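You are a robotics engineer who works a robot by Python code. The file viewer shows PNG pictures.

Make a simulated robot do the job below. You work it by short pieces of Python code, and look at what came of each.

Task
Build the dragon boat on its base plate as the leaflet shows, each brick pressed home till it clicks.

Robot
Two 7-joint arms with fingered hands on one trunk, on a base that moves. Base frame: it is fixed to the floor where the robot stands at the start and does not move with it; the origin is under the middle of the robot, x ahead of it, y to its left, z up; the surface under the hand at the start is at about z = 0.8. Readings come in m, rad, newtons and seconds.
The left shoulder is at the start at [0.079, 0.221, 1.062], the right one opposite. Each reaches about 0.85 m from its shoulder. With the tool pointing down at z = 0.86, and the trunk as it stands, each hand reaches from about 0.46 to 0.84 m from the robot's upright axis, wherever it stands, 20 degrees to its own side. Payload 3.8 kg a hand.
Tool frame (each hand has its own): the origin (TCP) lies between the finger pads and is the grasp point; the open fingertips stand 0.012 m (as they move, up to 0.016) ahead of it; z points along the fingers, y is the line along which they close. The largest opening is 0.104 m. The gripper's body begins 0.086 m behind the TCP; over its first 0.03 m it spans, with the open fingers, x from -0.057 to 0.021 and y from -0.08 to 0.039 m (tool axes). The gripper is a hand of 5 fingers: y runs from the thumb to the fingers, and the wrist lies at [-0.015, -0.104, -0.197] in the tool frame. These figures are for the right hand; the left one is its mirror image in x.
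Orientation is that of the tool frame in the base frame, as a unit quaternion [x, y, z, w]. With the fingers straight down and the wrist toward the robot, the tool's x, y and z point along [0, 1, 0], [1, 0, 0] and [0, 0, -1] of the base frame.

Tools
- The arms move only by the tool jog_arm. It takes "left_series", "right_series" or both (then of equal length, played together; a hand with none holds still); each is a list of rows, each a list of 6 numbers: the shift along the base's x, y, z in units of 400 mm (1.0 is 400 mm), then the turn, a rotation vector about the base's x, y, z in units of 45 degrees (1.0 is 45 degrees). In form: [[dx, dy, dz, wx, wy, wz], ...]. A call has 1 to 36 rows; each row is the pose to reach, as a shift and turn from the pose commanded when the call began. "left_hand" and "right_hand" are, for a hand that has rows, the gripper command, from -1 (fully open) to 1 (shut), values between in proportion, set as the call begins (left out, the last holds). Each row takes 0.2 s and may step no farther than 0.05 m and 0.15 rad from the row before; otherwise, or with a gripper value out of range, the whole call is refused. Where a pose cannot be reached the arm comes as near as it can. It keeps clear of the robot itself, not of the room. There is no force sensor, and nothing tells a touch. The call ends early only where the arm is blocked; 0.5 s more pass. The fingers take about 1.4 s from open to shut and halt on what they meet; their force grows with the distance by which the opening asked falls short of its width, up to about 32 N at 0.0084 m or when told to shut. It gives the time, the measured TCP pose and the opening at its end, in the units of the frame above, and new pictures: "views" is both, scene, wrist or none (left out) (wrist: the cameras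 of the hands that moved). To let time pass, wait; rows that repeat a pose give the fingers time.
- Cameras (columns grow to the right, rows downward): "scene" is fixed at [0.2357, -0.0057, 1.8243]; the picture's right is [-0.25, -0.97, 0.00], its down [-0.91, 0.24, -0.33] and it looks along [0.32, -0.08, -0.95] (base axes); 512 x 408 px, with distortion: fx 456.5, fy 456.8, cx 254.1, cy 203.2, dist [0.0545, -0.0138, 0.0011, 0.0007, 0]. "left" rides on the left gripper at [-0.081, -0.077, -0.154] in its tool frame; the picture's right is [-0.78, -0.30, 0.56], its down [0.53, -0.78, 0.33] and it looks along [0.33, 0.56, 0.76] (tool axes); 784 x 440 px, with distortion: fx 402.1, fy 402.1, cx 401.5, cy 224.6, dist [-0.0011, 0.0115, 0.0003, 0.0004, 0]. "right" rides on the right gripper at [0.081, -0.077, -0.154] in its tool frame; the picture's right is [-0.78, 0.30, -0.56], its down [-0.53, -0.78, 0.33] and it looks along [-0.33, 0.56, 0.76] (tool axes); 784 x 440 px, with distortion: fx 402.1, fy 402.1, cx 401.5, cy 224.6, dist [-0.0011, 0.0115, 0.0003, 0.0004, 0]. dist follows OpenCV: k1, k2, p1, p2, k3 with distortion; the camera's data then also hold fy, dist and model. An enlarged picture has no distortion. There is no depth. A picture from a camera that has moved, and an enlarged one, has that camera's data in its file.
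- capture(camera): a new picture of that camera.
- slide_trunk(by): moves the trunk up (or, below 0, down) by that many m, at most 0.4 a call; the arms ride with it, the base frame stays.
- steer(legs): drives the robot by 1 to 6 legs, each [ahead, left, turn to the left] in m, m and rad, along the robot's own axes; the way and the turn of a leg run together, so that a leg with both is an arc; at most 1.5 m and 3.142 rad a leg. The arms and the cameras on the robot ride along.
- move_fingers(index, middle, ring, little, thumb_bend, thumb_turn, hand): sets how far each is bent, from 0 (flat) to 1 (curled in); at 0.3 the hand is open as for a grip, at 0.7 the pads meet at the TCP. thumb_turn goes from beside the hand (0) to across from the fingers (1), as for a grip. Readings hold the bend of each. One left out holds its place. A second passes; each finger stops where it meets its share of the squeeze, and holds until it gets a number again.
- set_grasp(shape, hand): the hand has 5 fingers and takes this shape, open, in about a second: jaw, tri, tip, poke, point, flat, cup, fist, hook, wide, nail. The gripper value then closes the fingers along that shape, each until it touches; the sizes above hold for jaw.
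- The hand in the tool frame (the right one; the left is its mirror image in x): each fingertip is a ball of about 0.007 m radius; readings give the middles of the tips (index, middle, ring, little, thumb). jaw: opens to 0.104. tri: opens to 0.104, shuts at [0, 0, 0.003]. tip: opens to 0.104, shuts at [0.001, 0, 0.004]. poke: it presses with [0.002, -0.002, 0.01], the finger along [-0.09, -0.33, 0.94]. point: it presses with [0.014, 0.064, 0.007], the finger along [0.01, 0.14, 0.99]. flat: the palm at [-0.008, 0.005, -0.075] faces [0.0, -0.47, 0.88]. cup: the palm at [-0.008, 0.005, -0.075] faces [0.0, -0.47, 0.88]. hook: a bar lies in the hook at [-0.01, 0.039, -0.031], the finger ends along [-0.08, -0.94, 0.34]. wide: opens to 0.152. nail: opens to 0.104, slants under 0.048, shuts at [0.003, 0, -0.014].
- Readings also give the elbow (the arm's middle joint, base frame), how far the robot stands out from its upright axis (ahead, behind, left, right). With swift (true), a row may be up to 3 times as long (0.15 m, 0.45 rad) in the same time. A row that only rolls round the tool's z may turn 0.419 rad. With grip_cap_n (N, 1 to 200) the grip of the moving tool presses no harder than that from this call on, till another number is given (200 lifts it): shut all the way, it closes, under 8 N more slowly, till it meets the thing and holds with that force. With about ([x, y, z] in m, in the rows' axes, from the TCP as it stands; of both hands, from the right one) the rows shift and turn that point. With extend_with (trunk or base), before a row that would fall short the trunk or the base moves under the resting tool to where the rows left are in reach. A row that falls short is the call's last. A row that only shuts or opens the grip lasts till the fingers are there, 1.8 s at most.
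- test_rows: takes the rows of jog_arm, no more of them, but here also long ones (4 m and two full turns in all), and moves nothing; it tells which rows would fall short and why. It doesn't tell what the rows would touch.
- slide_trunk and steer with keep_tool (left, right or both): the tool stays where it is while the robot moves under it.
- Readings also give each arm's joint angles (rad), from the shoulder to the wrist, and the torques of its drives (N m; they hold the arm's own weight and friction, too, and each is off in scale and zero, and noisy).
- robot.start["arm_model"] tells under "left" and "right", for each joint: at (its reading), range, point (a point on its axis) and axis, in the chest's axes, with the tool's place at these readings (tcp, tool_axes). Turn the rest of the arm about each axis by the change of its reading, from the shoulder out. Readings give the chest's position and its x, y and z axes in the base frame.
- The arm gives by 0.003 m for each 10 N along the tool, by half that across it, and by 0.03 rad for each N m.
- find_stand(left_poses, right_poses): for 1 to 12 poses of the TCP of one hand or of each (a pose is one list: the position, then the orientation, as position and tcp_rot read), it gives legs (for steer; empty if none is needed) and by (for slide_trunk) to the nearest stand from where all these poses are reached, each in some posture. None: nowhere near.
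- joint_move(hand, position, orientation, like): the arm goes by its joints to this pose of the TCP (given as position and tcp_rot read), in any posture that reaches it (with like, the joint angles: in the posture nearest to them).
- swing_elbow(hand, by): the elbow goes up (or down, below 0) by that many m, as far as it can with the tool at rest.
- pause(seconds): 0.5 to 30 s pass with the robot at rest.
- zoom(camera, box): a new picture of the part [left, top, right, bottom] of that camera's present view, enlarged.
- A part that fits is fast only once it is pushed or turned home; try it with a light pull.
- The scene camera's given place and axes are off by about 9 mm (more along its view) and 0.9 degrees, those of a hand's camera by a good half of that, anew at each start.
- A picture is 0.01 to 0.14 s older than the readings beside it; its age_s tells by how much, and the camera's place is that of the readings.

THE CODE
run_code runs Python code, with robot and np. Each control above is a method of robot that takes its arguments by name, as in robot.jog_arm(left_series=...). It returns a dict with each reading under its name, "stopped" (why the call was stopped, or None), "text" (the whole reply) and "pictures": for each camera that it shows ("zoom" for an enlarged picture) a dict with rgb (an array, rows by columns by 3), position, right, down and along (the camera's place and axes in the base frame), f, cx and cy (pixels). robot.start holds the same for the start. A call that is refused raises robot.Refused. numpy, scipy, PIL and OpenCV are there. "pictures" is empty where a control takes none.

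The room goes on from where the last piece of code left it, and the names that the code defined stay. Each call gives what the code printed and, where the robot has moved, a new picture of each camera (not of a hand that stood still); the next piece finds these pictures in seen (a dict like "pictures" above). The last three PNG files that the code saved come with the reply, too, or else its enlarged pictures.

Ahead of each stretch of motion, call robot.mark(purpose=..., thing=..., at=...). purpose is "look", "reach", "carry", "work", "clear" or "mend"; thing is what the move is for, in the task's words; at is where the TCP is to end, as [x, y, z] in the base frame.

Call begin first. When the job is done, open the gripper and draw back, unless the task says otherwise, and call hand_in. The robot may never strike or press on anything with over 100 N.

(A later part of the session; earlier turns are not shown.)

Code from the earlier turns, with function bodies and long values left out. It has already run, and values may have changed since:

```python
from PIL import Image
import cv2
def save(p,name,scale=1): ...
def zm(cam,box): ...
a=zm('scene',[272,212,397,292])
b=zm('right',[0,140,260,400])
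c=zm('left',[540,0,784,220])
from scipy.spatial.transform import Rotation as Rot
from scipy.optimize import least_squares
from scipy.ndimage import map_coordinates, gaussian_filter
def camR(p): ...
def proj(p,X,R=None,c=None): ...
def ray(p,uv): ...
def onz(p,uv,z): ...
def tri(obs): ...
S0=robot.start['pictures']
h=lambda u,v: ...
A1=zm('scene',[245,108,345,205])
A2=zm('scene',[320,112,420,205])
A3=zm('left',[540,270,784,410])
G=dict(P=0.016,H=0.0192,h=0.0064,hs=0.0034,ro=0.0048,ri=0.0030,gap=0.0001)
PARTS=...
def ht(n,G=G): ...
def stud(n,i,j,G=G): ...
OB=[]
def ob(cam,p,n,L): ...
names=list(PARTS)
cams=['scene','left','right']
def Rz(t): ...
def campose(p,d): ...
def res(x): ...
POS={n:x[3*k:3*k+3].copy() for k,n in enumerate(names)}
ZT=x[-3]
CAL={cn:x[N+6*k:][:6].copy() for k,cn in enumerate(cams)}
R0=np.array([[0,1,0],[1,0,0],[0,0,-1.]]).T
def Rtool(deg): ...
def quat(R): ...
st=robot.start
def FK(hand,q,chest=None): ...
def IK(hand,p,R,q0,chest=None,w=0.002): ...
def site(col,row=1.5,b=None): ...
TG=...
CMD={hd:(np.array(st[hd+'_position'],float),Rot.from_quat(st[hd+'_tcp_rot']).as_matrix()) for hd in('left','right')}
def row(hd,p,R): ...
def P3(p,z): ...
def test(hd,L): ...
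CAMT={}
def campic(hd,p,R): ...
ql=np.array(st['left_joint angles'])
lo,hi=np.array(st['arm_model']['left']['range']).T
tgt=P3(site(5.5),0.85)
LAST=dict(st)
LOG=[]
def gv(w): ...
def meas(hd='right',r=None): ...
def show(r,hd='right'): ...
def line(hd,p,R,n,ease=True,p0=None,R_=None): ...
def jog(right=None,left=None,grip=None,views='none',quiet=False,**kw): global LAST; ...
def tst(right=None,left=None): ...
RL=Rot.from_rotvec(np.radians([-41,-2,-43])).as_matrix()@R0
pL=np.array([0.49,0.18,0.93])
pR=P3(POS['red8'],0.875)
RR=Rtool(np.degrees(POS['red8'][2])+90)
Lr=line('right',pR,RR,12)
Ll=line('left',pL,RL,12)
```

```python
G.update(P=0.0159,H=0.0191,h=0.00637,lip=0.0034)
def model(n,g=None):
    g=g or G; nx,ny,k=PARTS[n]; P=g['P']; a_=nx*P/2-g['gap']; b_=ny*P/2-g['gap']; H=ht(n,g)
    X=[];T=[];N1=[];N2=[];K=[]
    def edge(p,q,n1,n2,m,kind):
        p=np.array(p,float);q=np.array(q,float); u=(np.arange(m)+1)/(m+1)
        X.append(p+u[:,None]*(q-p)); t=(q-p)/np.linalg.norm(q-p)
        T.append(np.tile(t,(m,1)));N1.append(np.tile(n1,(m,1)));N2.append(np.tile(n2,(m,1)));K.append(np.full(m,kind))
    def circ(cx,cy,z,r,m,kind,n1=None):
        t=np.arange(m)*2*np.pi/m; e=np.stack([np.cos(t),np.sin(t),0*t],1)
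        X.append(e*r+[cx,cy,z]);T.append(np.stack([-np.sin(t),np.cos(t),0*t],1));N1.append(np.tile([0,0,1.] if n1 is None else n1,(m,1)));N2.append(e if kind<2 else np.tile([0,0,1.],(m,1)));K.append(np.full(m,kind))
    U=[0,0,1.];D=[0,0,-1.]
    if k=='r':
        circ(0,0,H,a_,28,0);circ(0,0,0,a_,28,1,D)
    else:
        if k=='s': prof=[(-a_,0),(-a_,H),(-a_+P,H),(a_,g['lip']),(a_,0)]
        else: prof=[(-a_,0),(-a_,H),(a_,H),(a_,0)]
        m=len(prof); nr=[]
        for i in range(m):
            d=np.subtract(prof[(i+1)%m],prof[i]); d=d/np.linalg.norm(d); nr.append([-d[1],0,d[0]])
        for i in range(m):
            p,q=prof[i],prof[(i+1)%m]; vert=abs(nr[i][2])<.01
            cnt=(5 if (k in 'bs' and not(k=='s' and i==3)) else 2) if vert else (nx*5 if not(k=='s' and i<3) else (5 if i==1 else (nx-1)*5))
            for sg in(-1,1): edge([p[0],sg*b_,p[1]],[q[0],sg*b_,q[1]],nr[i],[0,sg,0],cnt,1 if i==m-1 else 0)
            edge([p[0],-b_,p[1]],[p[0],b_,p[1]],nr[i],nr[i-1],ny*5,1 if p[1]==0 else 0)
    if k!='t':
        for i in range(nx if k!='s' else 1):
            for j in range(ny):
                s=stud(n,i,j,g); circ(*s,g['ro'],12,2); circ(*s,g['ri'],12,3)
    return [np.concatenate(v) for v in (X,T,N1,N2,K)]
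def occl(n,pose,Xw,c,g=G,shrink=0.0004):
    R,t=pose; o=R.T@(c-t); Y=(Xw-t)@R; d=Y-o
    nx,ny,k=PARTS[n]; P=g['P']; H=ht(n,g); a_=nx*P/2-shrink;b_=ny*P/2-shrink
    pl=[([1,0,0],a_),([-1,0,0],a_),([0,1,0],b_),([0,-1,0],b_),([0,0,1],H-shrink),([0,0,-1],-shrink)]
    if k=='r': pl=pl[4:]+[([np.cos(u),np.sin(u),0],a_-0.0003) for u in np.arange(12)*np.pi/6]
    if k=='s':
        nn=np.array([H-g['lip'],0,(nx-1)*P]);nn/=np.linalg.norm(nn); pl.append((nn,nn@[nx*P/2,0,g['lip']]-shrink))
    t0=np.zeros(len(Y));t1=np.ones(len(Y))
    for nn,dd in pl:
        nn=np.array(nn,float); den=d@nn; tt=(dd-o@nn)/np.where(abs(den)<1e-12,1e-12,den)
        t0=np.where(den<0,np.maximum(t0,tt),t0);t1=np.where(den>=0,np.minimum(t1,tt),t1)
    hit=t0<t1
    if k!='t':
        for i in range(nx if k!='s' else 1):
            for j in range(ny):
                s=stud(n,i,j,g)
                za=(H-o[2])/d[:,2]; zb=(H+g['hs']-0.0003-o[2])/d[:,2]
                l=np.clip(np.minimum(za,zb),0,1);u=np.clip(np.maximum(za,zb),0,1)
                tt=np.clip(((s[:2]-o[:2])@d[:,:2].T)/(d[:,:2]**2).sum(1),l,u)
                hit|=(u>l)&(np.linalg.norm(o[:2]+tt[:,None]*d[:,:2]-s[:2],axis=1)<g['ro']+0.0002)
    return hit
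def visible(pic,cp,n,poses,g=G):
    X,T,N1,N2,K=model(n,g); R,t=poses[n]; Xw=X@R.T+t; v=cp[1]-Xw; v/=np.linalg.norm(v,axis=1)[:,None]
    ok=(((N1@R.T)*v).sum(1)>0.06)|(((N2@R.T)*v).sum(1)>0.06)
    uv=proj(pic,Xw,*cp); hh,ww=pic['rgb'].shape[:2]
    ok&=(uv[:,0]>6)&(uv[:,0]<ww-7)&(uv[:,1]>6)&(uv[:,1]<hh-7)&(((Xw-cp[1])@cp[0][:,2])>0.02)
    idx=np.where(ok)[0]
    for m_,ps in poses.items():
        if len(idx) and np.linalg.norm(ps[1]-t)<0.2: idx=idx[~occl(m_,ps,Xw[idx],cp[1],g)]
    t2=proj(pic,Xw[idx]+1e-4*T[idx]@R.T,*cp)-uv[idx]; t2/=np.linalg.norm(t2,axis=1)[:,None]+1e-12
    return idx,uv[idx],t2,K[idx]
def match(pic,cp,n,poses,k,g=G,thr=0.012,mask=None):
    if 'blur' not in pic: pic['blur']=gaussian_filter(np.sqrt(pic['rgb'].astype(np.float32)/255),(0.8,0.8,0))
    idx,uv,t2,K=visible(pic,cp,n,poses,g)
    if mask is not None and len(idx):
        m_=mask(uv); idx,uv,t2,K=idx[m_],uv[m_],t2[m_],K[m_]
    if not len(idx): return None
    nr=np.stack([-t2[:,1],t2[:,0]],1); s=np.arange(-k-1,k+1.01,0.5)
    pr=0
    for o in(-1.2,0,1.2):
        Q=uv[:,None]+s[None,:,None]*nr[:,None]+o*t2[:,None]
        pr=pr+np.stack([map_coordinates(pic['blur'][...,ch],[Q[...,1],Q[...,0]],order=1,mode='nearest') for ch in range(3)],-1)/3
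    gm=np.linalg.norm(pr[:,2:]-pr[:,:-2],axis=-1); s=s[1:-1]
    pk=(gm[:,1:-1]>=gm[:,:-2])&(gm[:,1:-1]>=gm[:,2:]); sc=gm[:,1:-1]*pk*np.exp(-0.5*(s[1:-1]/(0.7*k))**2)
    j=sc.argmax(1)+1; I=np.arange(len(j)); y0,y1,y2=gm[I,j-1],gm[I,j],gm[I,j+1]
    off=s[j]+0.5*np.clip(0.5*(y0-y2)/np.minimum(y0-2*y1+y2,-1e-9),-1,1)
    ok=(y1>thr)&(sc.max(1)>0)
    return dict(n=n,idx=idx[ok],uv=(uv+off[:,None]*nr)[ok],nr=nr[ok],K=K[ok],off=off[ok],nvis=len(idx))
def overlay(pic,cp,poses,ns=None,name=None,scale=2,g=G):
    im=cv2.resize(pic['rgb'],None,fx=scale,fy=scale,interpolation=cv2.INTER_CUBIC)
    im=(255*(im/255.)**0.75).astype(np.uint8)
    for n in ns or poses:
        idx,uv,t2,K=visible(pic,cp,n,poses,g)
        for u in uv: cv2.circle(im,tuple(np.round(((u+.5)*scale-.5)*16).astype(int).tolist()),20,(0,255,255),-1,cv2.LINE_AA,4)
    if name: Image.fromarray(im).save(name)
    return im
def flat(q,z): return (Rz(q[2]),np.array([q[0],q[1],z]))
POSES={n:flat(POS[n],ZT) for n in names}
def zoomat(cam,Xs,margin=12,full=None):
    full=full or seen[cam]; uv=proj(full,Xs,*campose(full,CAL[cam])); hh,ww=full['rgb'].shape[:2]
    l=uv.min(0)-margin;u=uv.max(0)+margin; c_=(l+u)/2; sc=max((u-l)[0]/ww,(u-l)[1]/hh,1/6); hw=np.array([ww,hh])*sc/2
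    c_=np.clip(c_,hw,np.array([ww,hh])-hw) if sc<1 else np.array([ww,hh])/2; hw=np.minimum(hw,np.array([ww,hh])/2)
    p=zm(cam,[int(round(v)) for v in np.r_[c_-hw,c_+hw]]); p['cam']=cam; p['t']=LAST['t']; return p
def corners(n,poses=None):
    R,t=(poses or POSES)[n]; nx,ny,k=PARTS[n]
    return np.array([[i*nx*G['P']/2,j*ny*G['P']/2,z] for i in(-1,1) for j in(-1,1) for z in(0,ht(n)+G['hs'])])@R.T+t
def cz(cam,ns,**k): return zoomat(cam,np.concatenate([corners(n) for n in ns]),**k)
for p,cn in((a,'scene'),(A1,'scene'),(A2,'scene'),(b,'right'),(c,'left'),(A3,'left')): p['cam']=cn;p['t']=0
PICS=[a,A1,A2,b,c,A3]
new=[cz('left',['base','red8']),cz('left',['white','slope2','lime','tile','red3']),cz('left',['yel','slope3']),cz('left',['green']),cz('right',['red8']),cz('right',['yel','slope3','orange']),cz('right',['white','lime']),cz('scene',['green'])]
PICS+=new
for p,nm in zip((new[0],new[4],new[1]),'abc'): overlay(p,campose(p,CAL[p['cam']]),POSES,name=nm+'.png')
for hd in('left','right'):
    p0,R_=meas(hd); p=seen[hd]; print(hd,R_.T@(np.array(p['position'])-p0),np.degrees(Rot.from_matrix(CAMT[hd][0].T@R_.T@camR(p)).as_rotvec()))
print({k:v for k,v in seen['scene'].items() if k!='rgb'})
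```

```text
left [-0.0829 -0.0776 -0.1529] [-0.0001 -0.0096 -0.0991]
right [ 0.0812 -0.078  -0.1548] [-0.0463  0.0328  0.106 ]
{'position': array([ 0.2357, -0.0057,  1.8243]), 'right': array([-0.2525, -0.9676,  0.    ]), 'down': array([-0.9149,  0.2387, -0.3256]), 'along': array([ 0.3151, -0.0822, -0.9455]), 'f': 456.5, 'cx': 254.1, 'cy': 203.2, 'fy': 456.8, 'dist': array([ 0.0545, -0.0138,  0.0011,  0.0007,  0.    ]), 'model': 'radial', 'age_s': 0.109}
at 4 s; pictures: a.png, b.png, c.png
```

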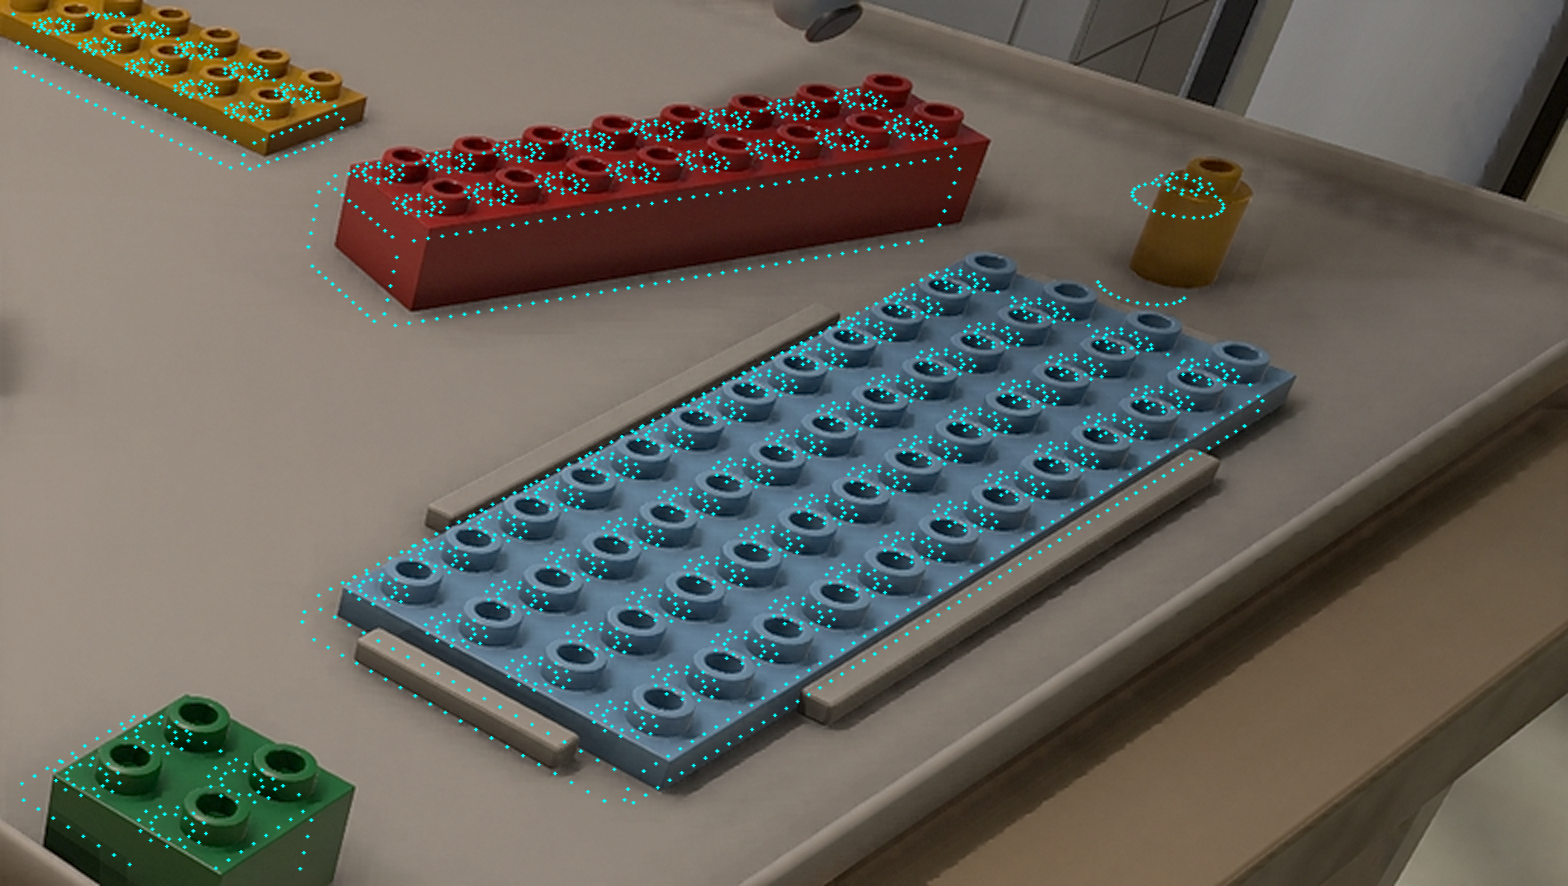

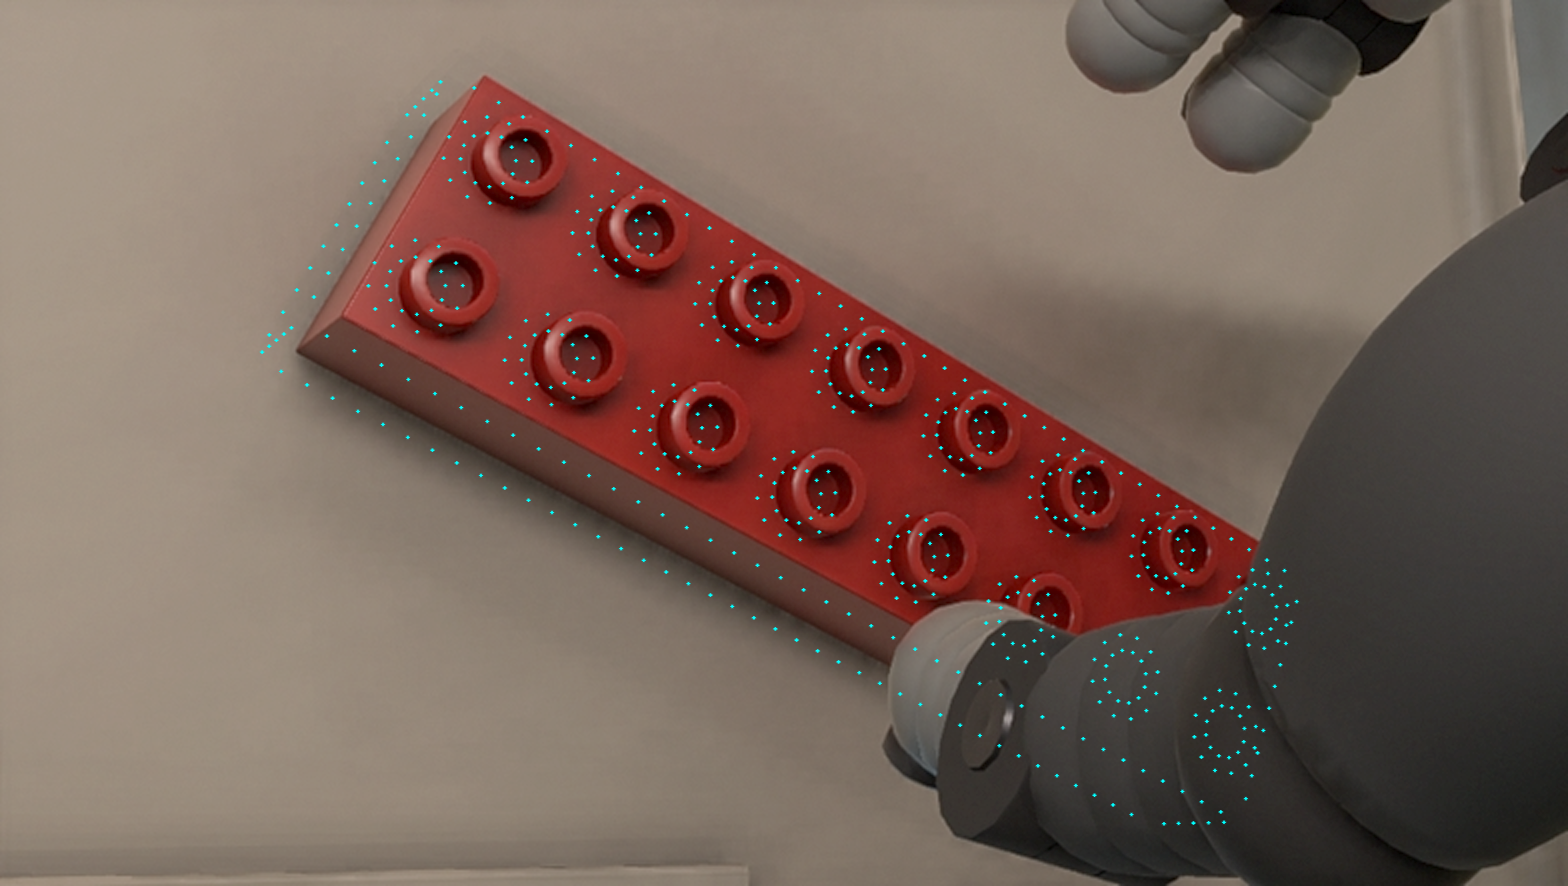

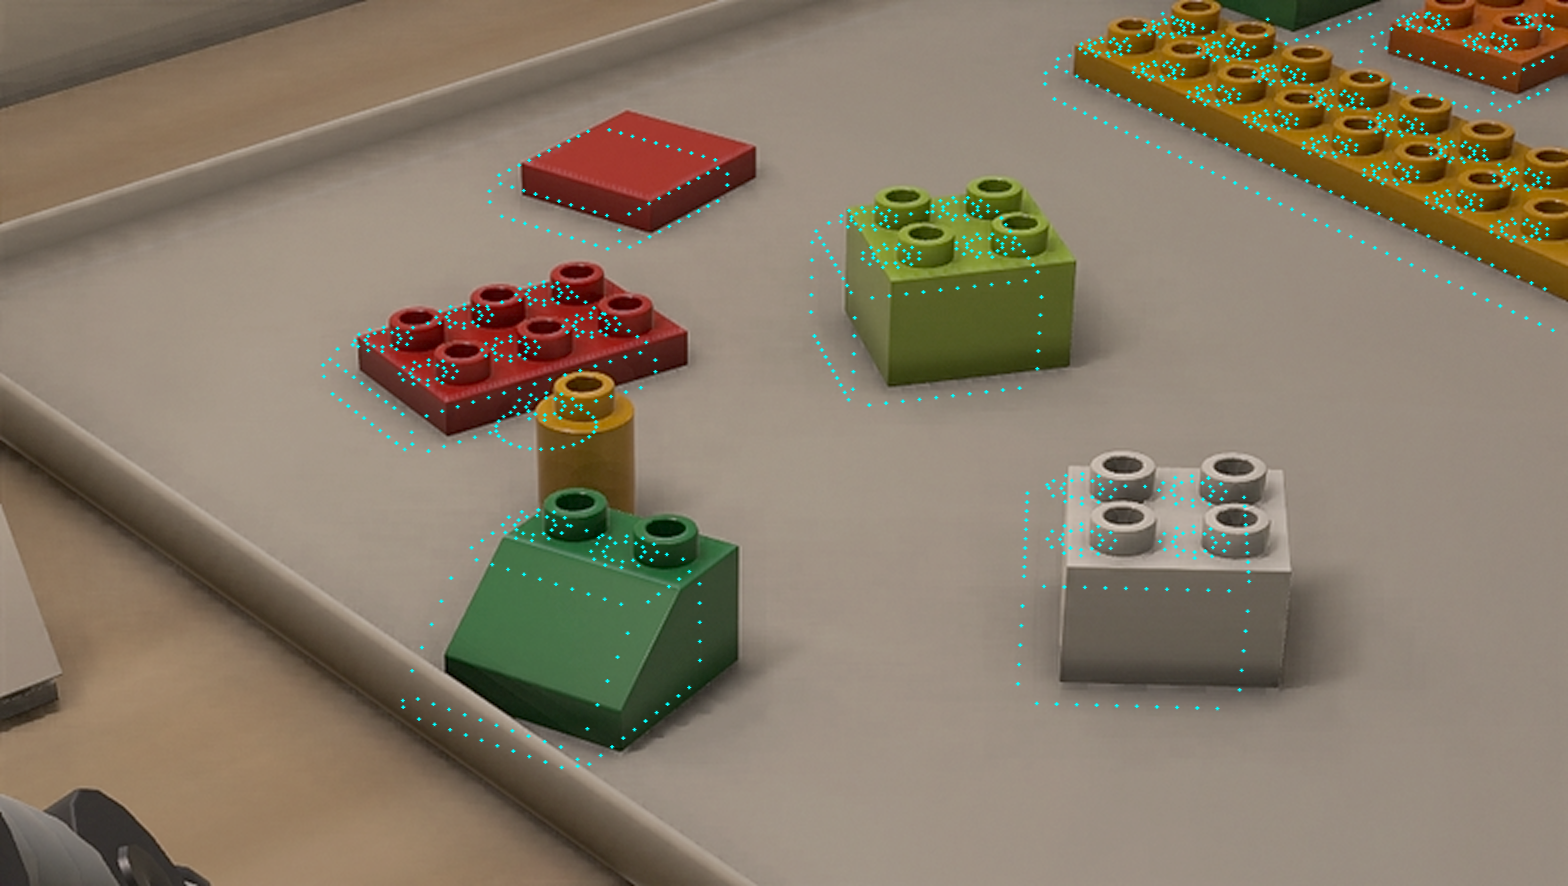

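```python
ob('left',new[0],'base',{(0,3):(411,577),(0,0):(661,707),(11,3):(989,263),(11,0):(1240,352)})
ob('left',new[0],'red8',{(0,1):(406,156),(0,0):(447,188),(7,1):(887,83),(7,0):(939,112)})
ob('left',new[0],'rB',{(0,0):(1215,166)})
ob('left',new[0],'green',{(0,1):(127,756),(1,1):(198,712),(0,0):(215,804),(1,0):(283,758)})
ob('right',new[4],'red8',{(0,1):(524,156),(0,0):(454,280),(6,1):(1186,544),(4,0):(940,550)})
ob('left',new[1],'lime',{(0,1):(902,197),(1,1):(995,187),(0,0):(926,233),(1,0):(1020,223)})
ob('left',new[1],'white',{(0,1):(1122,463),(1,1):(1233,465),(0,0):(1122,514),(1,0):(1236,516)})
ob('left',new[1],'red3',{(0,1):(416,319),(2,1):(577,273),(0,0):(461,352),(2,0):(627,303)})
ob('left',new[1],'slope2',{(0,0):(575,500),(0,1):(666,526)}); ob('left',new[1],'rA',{(0,0):(584,383)})
def vkey(p): return (p['cam'],)+tuple(np.round(p['position'],4))
VIEWS=sorted({vkey(p) for p in PICS if p['cam']!='scene'}); print(VIEWS)
GK=['P','H','h','hs','ro','ri','gap','lip']
def unpack(x):
    N=len(names)*3; q={n:x[3*k:3*k+3] for k,n in enumerate(names)}; cal={cn:x[N+6*k:N+6*k+6] for k,cn in enumerate(cams)}
    zt=x[N+18]; g=dict(zip(GK,x[N+19:N+27])); vo={v:x[N+27+6*k:N+33+6*k] for k,v in enumerate(VIEWS)}
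    return q,cal,zt,g,vo
def cpose(p,cal,vo): return campose(p,cal[p['cam']]+vo.get(vkey(p),0))
G0=dict(G)
def prior(x):
    q,cal,zt,g,vo=unpack(x); r=[]
    for cn,s in zip(cams,[1,.6,.6]): r+=list(cal[cn][:3]/(0.006*s))+list(cal[cn][3:]/(0.009*s))
    for v in vo.values(): r+=list(v[:3]/0.0006)+list(v[3:]/0.0012)
    r+=[q['rA'][2]*100,q['rB'][2]*100]+[(g[k]-G0[k])/0.001 for k in GK]
    return np.array(r)
def res2(x):
    q,cal,zt,g,vo=unpack(x); r=[]
    for cam,p,n,i,j,uv in OB:
        R,t=flat(q[n],zt); r+=list((proj(p,R@stud(n,i,j,g)+t,*cpose(p,cal,vo))[0]-uv)/0.5)
    return np.r_[r,prior(x)]
X0=np.r_[np.concatenate([POS[n] for n in names]),np.concatenate([CAL[c_] for c_ in cams]),ZT,[G[k] for k in GK],np.zeros(6*len(VIEWS))]
s=least_squares(res2,X0,x_scale='jac'); XB=s.x
def report(s):
    sd=np.sqrt(np.diag(np.linalg.inv(s.jac.T@s.jac))); q,cal,zt,g,vo=unpack(s.x); sq,scal,szt,sg,svo=unpack(sd)
    print('rms',np.sqrt(np.mean(s.fun**2)),'zt',zt,szt,{k:(round(g[k]*1e3,3),round(sg[k]*1e3,3)) for k in GK})
    for n in names: print(n,q[n][:2],np.degrees(q[n][2]).round(2),sq[n])
    for cn in cams: print(cn,cal[cn],scal[cn])
    for v in vo: print(v[0],vo[v])
report(s)
```

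```text
[('left', np.float64(0.4128), np.float64(0.2795), np.float64(1.0744)), ('left', np.float64(0.4209), np.float64(-0.0896), np.float64(1.2326)), ('right', np.float64(0.3576), np.float64(-0.3154), np.float64(1.2106)), ('right', np.float64(0.4775), np.float64(-0.1783), np.float64(1.0294))]
rms 0.8856051458056096 zt 0.8033565335348465 0.0017910638821681429 {'P': (np.float64(15.976), np.float64(0.042)), 'H': (np.float64(19.407), np.float64(0.709)), 'h': (np.float64(6.063), np.float64(0.709)), 'hs': (np.float64(4.443), np.float64(0.703)), 'ro': (np.float64(4.8), np.float64(1.0)), 'ri': (np.float64(3.0), np.float64(1.0)), 'gap': (np.float64(0.1), np.float64(1.0)), 'lip': (np.float64(3.4), np.float64(1.0))}
base [ 0.4172 -0.1977] -112.35 [0.0012 0.0008 0.0023]
red8 [ 0.4693 -0.2926] -134.43 [0.0012 0.0009 0.0025]
yel [ 0.6163 -0.3431] -25.9 [0.0012 0.001  0.0027]
slope2 [ 0.6567 -0.1177] 86.44 [0.0012 0.0008 0.0125]
white [ 0.588  -0.1691] -155.26 [0.0011 0.0008 0.006 ]
orange [ 0.6246 -0.4102] -107.7 [0.0012 0.0011 0.0105]
tile [ 0.7447 -0.2798] -98.96 [0.0013 0.001  0.0049]
green [ 0.4818 -0.0408] -109.25 [0.0012 0.0008 0.0053]
lime [ 0.6612 -0.2459] -138.78 [0.0011 0.0009 0.0065]
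red3 [ 0.7223 -0.2033] -117.83 [0.0012 0.0009 0.0051]
slope3 [ 0.671  -0.4306] -111.8 [0.0013 0.0011 0.0195]
rA [ 0.6835 -0.1605] -0.0 [0.0012 0.0008 0.01  ]
rB [ 0.3745 -0.3227] 0.0 [0.0013 0.001  0.01  ]
scene [-0.0021 -0.0016 -0.0073 -0.0026 -0.0135 -0.0032] [0.0028 0.0024 0.0029 0.002  0.0025 0.0022]
left [ 0.0016  0.0044 -0.0049 -0.004   0.0038  0.0024] [0.0016 0.0015 0.0014 0.0012 0.0021 0.0017]
right [-0.0013  0.0025 -0.0057 -0.0047 -0.0039 -0.0054] [0.0012 0.0017 0.0013 0.0025 0.0021 0.0025]
left [-0.0005 -0.      0.0003  0.0002 -0.0007 -0.0001]
left [ 0.0005  0.0002 -0.0004 -0.0003  0.0009  0.0002]
right [ 0.0001 -0.0003  0.0001  0.0002 -0.0001 -0.0003]
right [-0.0001  0.0003 -0.0003 -0.0004 -0.0001 -0.    ]
at 4 s; pictures: none, as the robot has not moved
```

```python
def sat_mask(pic,n):
    # keep samples that have the part's colour close by
    rgb=gaussian_filter(pic['rgb'].astype(np.float32),(1,1,0))+2
    s=(rgb.max(-1)-rgb.min(-1))/rgb.max(-1)
    if n=='base': m=rgb[...,2]>rgb[...,0]*1.12
    elif n=='white': m=rgb.min(-1)>70
    elif n in('green','slope2','slope3'): m=rgb[...,1]>rgb[...,0]*1.12
    elif n in('red8','red3','tile'): m=rgb[...,0]>rgb[...,1]*1.4
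    else: m=(s>0.45)&(rgb.max(-1)>35)
    m=cv2.dilate(m.astype(np.uint8),np.ones((5,5),np.uint8))
    return lambda uv: m[np.round(uv[:,1]).astype(int),np.round(uv[:,0]).astype(int)]>0
def edgeBA(x,k,pics):
    q,cal,zt,g,vo=unpack(x); poses={n:flat(q[n],zt) for n in names}; M=[]
    for p in pics:
        cp=cpose(p,cal,vo)
        for n in names:
            if not len(visible(p,cp,n,{n:poses[n]},g)[0]): continue
            m=match(p,cp,n,poses,k,g,mask=sat_mask(p,n))
            if m and len(m['idx'])>10: M.append((p,m))
    def f(x):
        q,cal,zt,g,vo=unpack(x); mod={n:model(n,g)[0] for n in names}; r=[]; cps={id(p):cpose(p,cal,vo) for p in pics}
        for p,m in M:
            R,t=flat(q[m['n']],zt); e=((proj(p,mod[m['n']][m['idx']]@R.T+t,*cps[id(p)])-m['uv'])*m['nr']).sum(1)/0.5
            r.append(np.sign(e)*np.sqrt(np.log1p(e*e))*np.where(m['K']==0,0.7,0.35))
        return np.concatenate(r+[prior(x)])
    return least_squares(f,x,x_scale='jac',max_nfev=12),M
import time; t0=time.time()
XB[len(names)*3+19:len(names)*3+23]=[0.016,0.0192,0.0064,0.0044]
for k in (3,2,2):
    s,M=edgeBA(XB,k,PICS); XB=s.x; print(len(s.fun),time.time()-t0)
report(s)
q,CAL,ZT,g,VO=unpack(XB); POSES={n:flat(q[n],ZT) for n in names}
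for p,nm in zip((new[0],new[4],new[1]),'abc'): overlay(p,cpose(p,CAL,VO),POSES,name=nm+'.png',g=g)
```

```text
15152 62.060508489608765
15462 116.02994227409363
15493 155.16608333587646
rms 0.2707975923658855 zt 0.8053379514895108 0.001474085685739842 {'P': (np.float64(15.948), np.float64(0.038)), 'H': (np.float64(18.766), np.float64(0.056)), 'h': (np.float64(6.021), np.float64(0.035)), 'hs': (np.float64(4.242), np.float64(0.019)), 'ro': (np.float64(4.52), np.float64(0.015)), 'ri': (np.float64(2.876), np.float64(0.012)), 'gap': (np.float64(0.312), np.float64(0.008)), 'lip': (np.float64(6.712), np.float64(0.074))}
base [ 0.4192 -0.1982] -112.23 [0.0011 0.0008 0.0018]
red8 [ 0.4715 -0.2927] -134.27 [0.001  0.0008 0.0018]
yel [ 0.6186 -0.3427] -25.78 [0.001  0.0009 0.0018]
slope2 [ 0.6587 -0.1177] 86.78 [0.0011 0.0007 0.0037]
white [ 0.59   -0.1693] -155.11 [0.001  0.0007 0.0027]
orange [ 0.6271 -0.4096] -107.98 [0.001  0.001  0.0033]
tile [ 0.7462 -0.2789] -98.81 [0.0011 0.0008 0.0041]
green [ 0.4831 -0.0415] -109.22 [0.0011 0.0008 0.0026]
lime [ 0.6635 -0.246 ] -138.56 [0.001  0.0008 0.0025]
red3 [ 0.7242 -0.2027] -117.85 [0.0011 0.0008 0.0031]
slope3 [ 0.6738 -0.4302] -110.72 [0.0011 0.001  0.0028]
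rA [ 0.6854 -0.1603] 0.0 [0.0011 0.0007 0.01  ]
rB [ 0.3766 -0.3229] 0.0 [0.0011 0.0009 0.01  ]
scene [-0.0007 -0.0008 -0.0066 -0.0005 -0.0151 -0.0064] [0.0014 0.0014 0.0026 0.0006 0.0011 0.0017]
left [ 0.002   0.0028 -0.0048 -0.0046  0.0011  0.0007] [0.0014 0.0013 0.0013 0.001  0.0015 0.0015]
right [-0.0022  0.002  -0.005   0.0009 -0.0018 -0.0081] [0.0011 0.0013 0.0012 0.0014 0.0011 0.0016]
left [-0.0009 -0.0007 -0.0002 -0.0002 -0.0012  0.0013]
left [ 0.0009  0.0007  0.0001  0.      0.0012 -0.0013]
right [-0.0001  0.0003  0.0002  0.0003  0.0014  0.0007]
right [ 0.     -0.0002 -0.0003 -0.0003 -0.0014 -0.0011]
at 4 s; pictures: a.png, b.png, c.png
```

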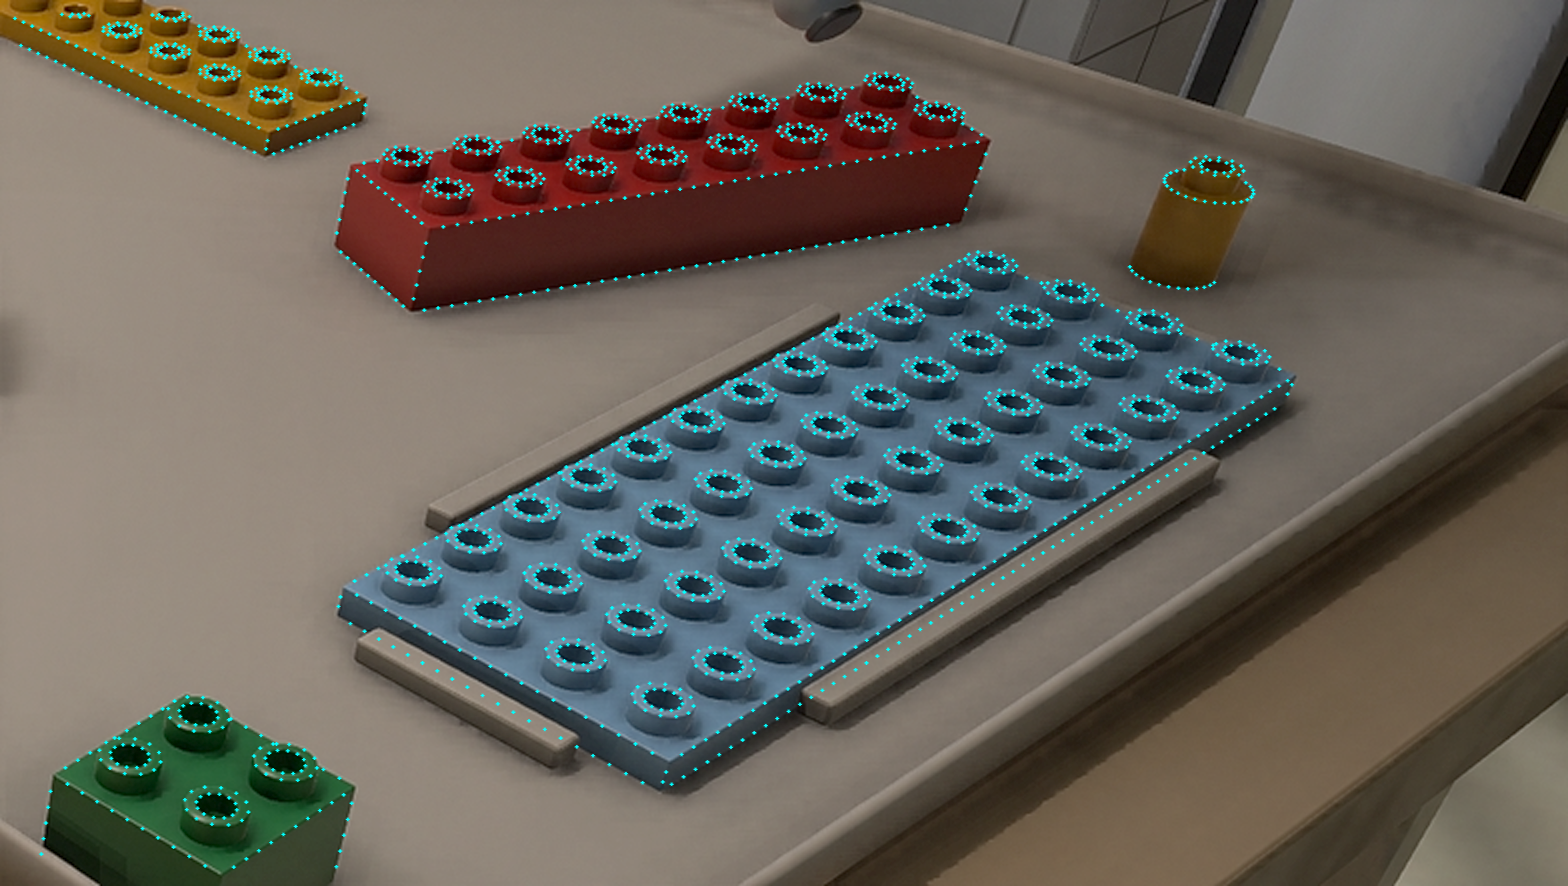

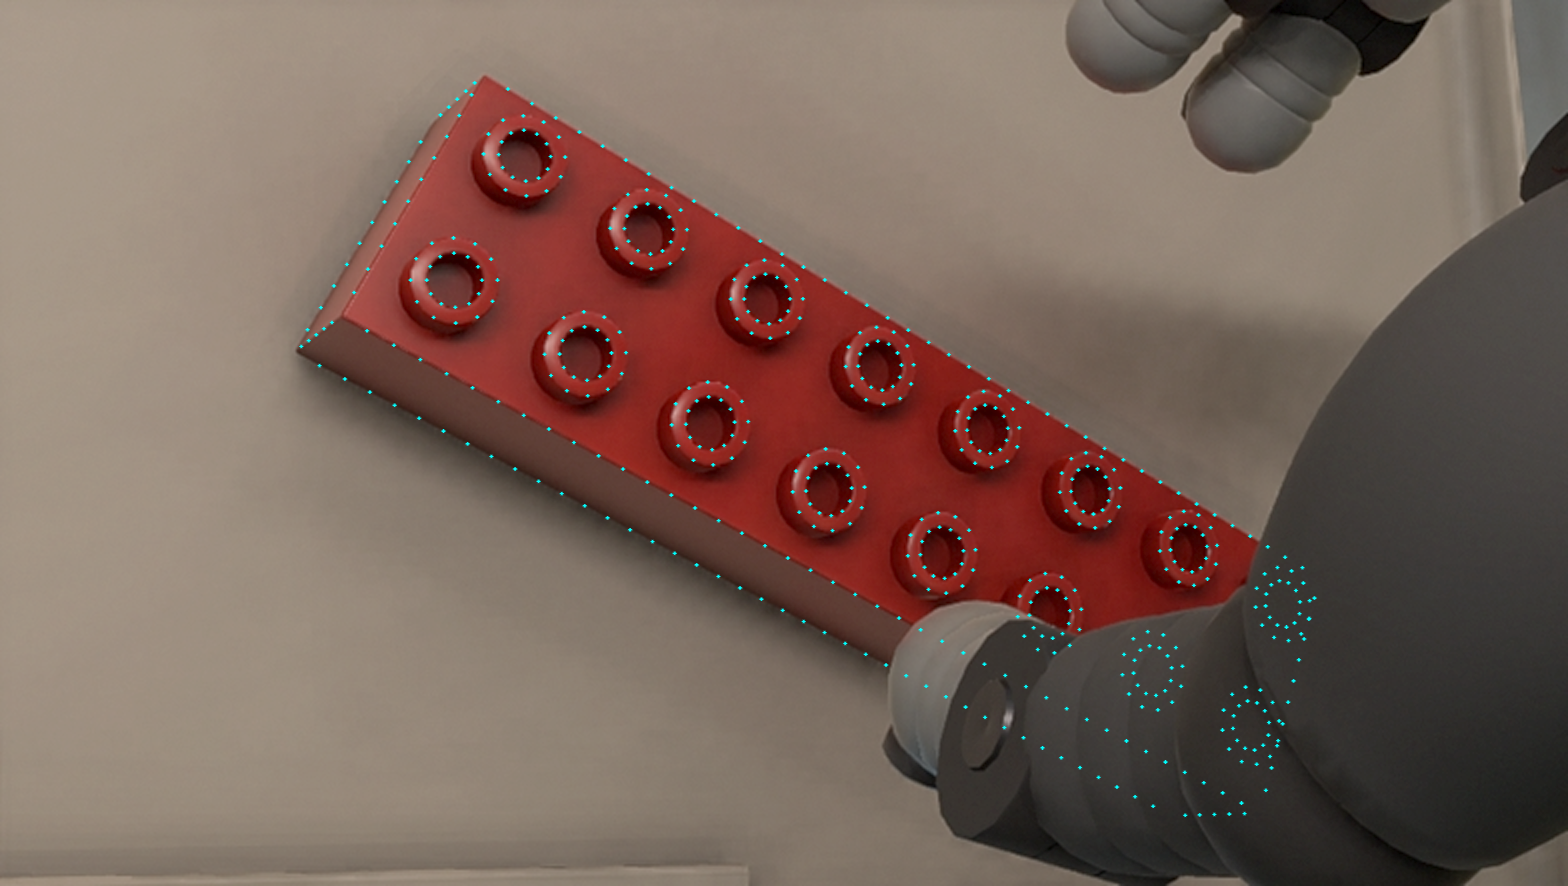

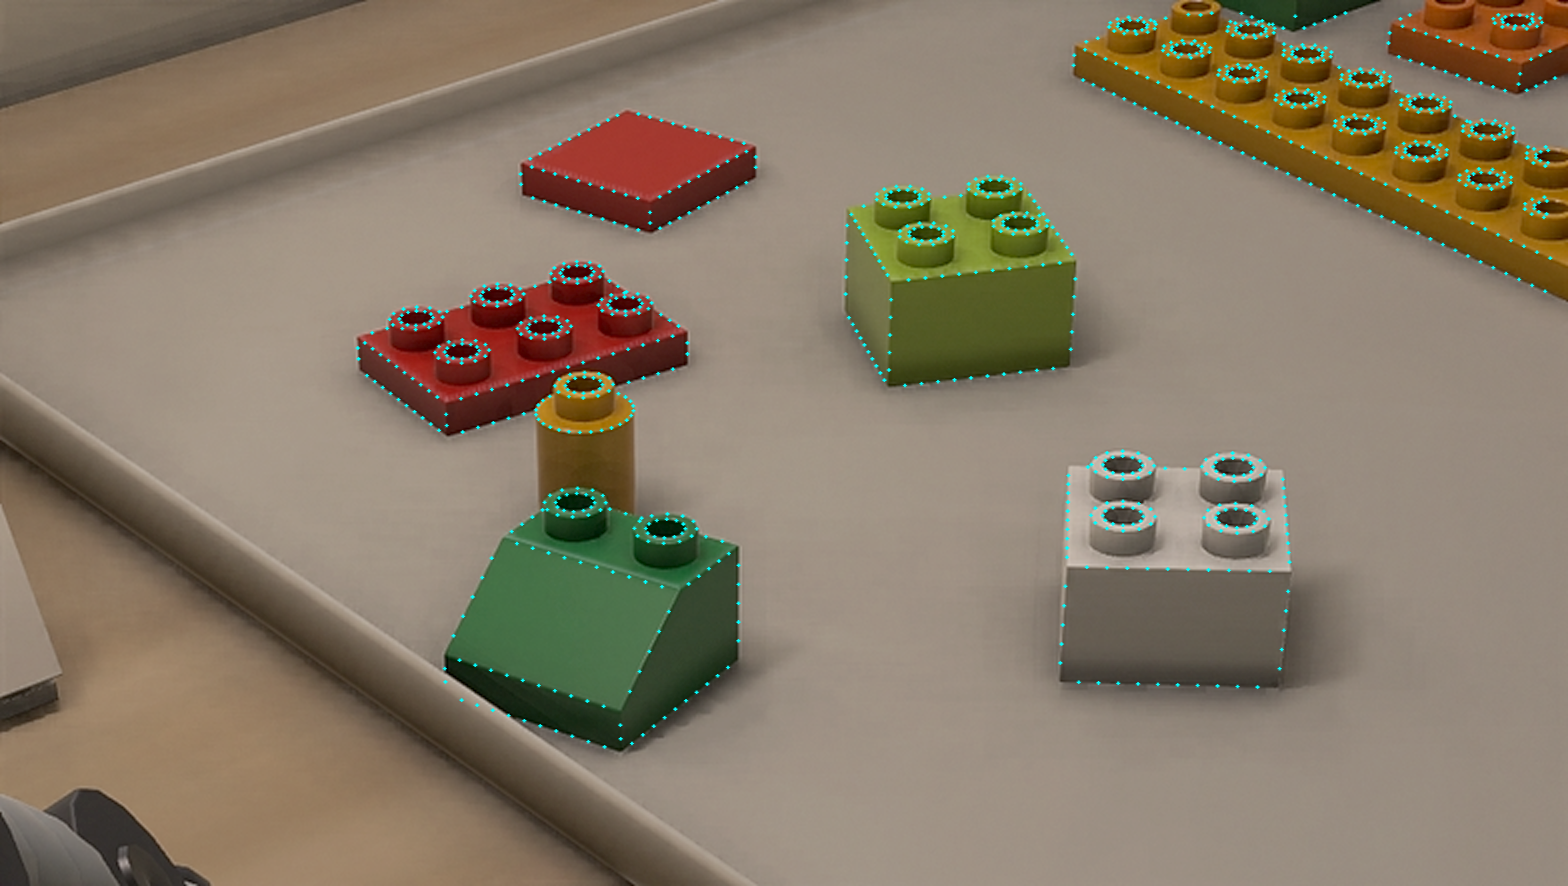

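```python
import os; print(os.cpu_count())
G.update(g); print(G)
def tipsW(r=None,hd='right'):
    r=r or LAST; p,R=meas(hd,r); return np.array(r[hd+'_fingertips'])@R.T+p
def drawtips(pic,cp,name,W=None,rad=0.007,scale=2,im=None):
    W=tipsW()[[0,1,4]] if W is None else W
    if im is None:
        im=cv2.resize(pic['rgb'],None,fx=scale,fy=scale,interpolation=cv2.INTER_CUBIC); im=(255*(im/255.)**0.7).astype(np.uint8)
    for w in W:
        v=w-cp[1]; v/=np.linalg.norm(v); e1=np.cross(v,[0,0,1]);e1/=np.linalg.norm(e1);e2=np.cross(v,e1); t=np.linspace(0,2*np.pi,40)
        for u in proj(pic,w+rad*(np.cos(t)[:,None]*e1+np.sin(t)[:,None]*e2),*cp): cv2.circle(im,tuple(np.round((u+.5)*scale-.5).astype(int).tolist()),1,(255,0,255),-1)
    Image.fromarray(im).save(name)
W=tipsW()[[0,1,4]]; print(W)
pr_=zoomat('right',W,margin=30); pl_=zoomat('left',W,margin=25)
drawtips(pr_,cpose(pr_,CAL,VO),'a.png'); drawtips(pl_,cpose(pl_,CAL,VO),'b.png')
```

```text
2
{'P': np.float64(0.01594769935423856), 'H': np.float64(0.018766261456170677), 'h': np.float64(0.00602056724573238), 'hs': np.float64(0.004242287194044252), 'ro': np.float64(0.004519998476449533), 'ri': np.float64(0.002876410537540562), 'gap': np.float64(0.0003123248847337668), 'lip': np.float64(0.006711842058504992)}
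[[ 0.5059 -0.3101  0.8719]
 [ 0.4942 -0.3229  0.8722]
 [ 0.4497 -0.2667  0.8728]]
at 4 s; pictures: a.png, b.png
```

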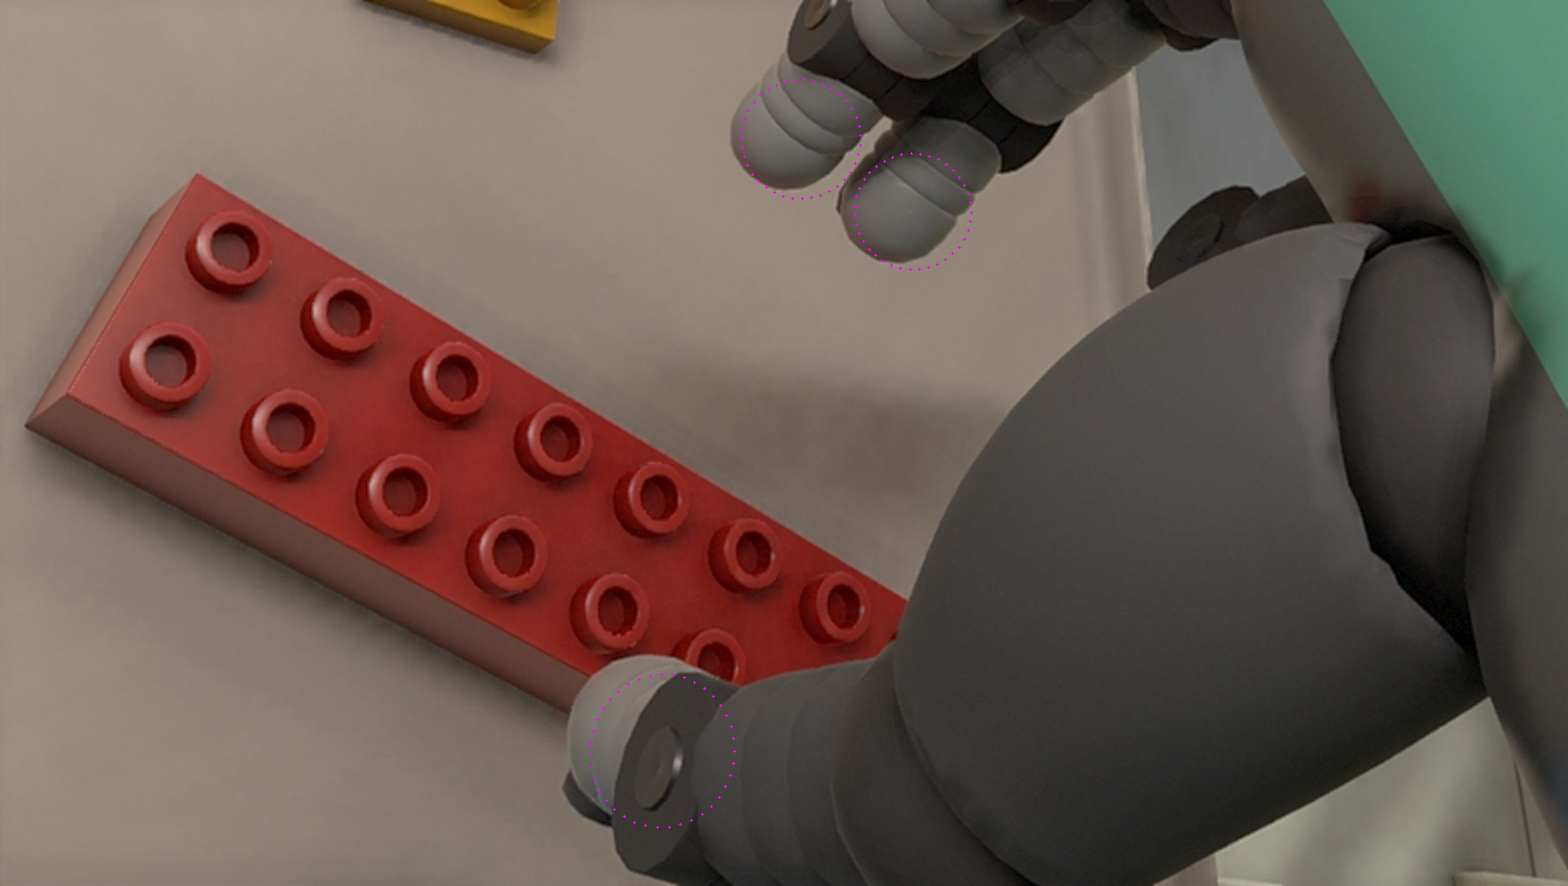

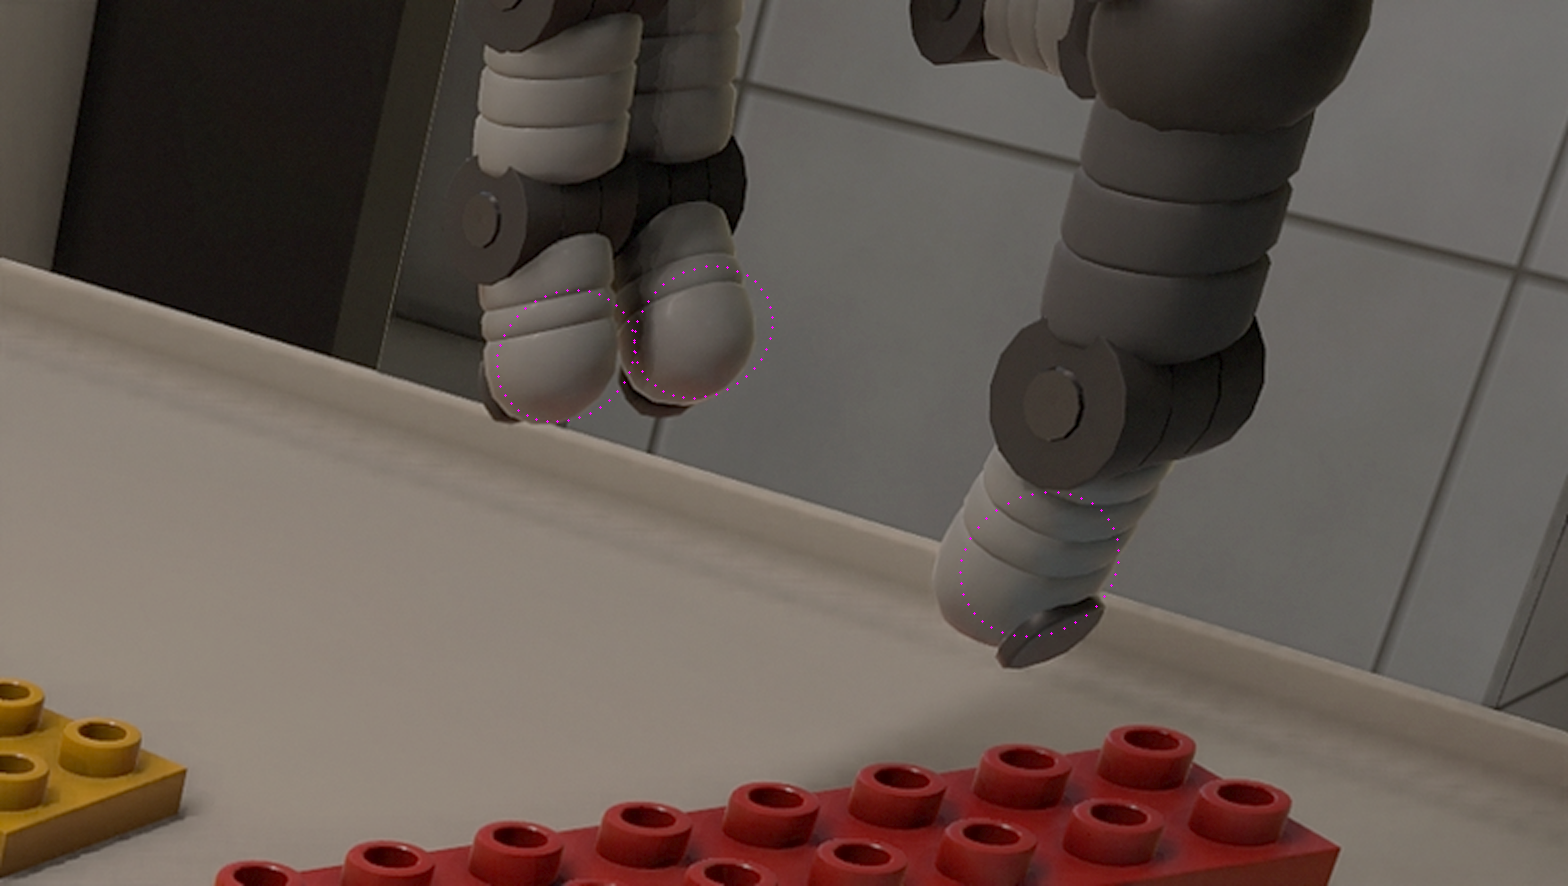

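```python
TIPOB=[(pr_,W[0],h(789,131)),(pr_,W[1],h(899,205)),(pr_,W[2],h(640,728)),(pl_,W[0],h(549,355)),(pl_,W[1],h(687,335)),(pl_,W[2],h(1008,570))]
_prior0=prior
def prior(x):
    q,cal,zt,g,vo=unpack(x); r=list(_prior0(x))+[(g['P']-0.016)/2e-6]
    for p,w,uv in TIPOB:
        cp=cpose(p,cal,vo); r+=list((proj(p,w,*cp)[0]-uv)/p['f']*np.linalg.norm(w-cp[1])/0.001)
    return np.array(r)
_match0=match
def match(*a_,**k):
    m=_match0(*a_,**k)
    if m and SUB>1 and len(m['idx'])>150:
        sel=np.random.RandomState(0).permutation(len(m['idx']))[:150]
        for kk in('idx','uv','nr','K','off'): m[kk]=m[kk][sel]
    return m
SUB=2
for k in (2,2):
    s,M=edgeBA(XB,k,PICS); XB=s.x
SUB=1
report(s)
q,CAL,ZT,g,VO=unpack(XB); G.update(g); POS={n:q[n].copy() for n in names}; POSES={n:flat(q[n],ZT) for n in names}
for p,w,uv in TIPOB:
    cp=cpose(p,CAL,VO); print((proj(p,w,*cp)[0]-uv)/p['f']*np.linalg.norm(w-cp[1])*1e3)
```

```text
rms 0.286417955617193 zt 0.8053053403616778 0.0005124080397489623 {'P': (np.float64(16.0), np.float64(0.002)), 'H': (np.float64(18.842), np.float64(0.043)), 'h': (np.float64(6.042), np.float64(0.041)), 'hs': (np.float64(4.243), np.float64(0.021)), 'ro': (np.float64(4.537), np.float64(0.016)), 'ri': (np.float64(2.889), np.float64(0.015)), 'gap': (np.float64(0.321), np.float64(0.011)), 'lip': (np.float64(6.734), np.float64(0.075))}
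base [ 0.4174 -0.1988] -112.25 [0.0004 0.0006 0.0018]
red8 [ 0.4698 -0.2937] -134.35 [0.0003 0.0006 0.0019]
yel [ 0.6174 -0.3439] -25.8 [0.0004 0.0006 0.0019]
slope2 [ 0.6577 -0.1182] 86.72 [0.0004 0.0006 0.0036]
white [ 0.5888 -0.17  ] -155.16 [0.0004 0.0006 0.0027]
orange [ 0.6259 -0.4111] -108.01 [0.0004 0.0006 0.0033]
tile [ 0.7453 -0.2799] -98.85 [0.0004 0.0007 0.0041]
green [ 0.4817 -0.0417] -109.23 [0.0005 0.0006 0.0026]
lime [ 0.6625 -0.2469] -138.62 [0.0003 0.0006 0.0024]
red3 [ 0.7234 -0.2035] -117.92 [0.0004 0.0006 0.0034]
slope3 [ 0.6726 -0.4317] -110.77 [0.0004 0.0006 0.0028]
rA [ 0.6845 -0.1609] 0.0 [0.0004 0.0006 0.01  ]
rB [ 0.3746 -0.324 ] -0.0 [0.0004 0.0007 0.01  ]
scene [-0.0003 -0.0008 -0.0103 -0.0013 -0.0148 -0.0058] [0.0015 0.0011 0.0007 0.0009 0.0013 0.0016]
left [ 0.0022  0.0032 -0.0066 -0.0047  0.0018  0.0012] [0.001  0.0006 0.0007 0.001  0.0015 0.0014]
right [-0.0008  0.003  -0.006  -0.0003 -0.0021 -0.0082] [0.0006 0.0006 0.0008 0.0014 0.0012 0.0016]
left [-0.0005 -0.0008 -0.0001 -0.0002 -0.001   0.0011]
left [ 0.0006  0.0009 -0.0001  0.      0.0011 -0.001 ]
right [-0.0001  0.0003 -0.0004 -0.0002  0.0009  0.0004]
right [ 0.0001 -0.0002  0.0003  0.0001 -0.001  -0.0008]
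[-0.079  -0.2804]
[ 0.1739 -0.5027]
[0.829  0.8065]
[-0.1121  0.4819]
[-0.236  -0.0006]
[ 1.3018 -0.4195]
at 4 s; pictures: none, as the robot has not moved
```

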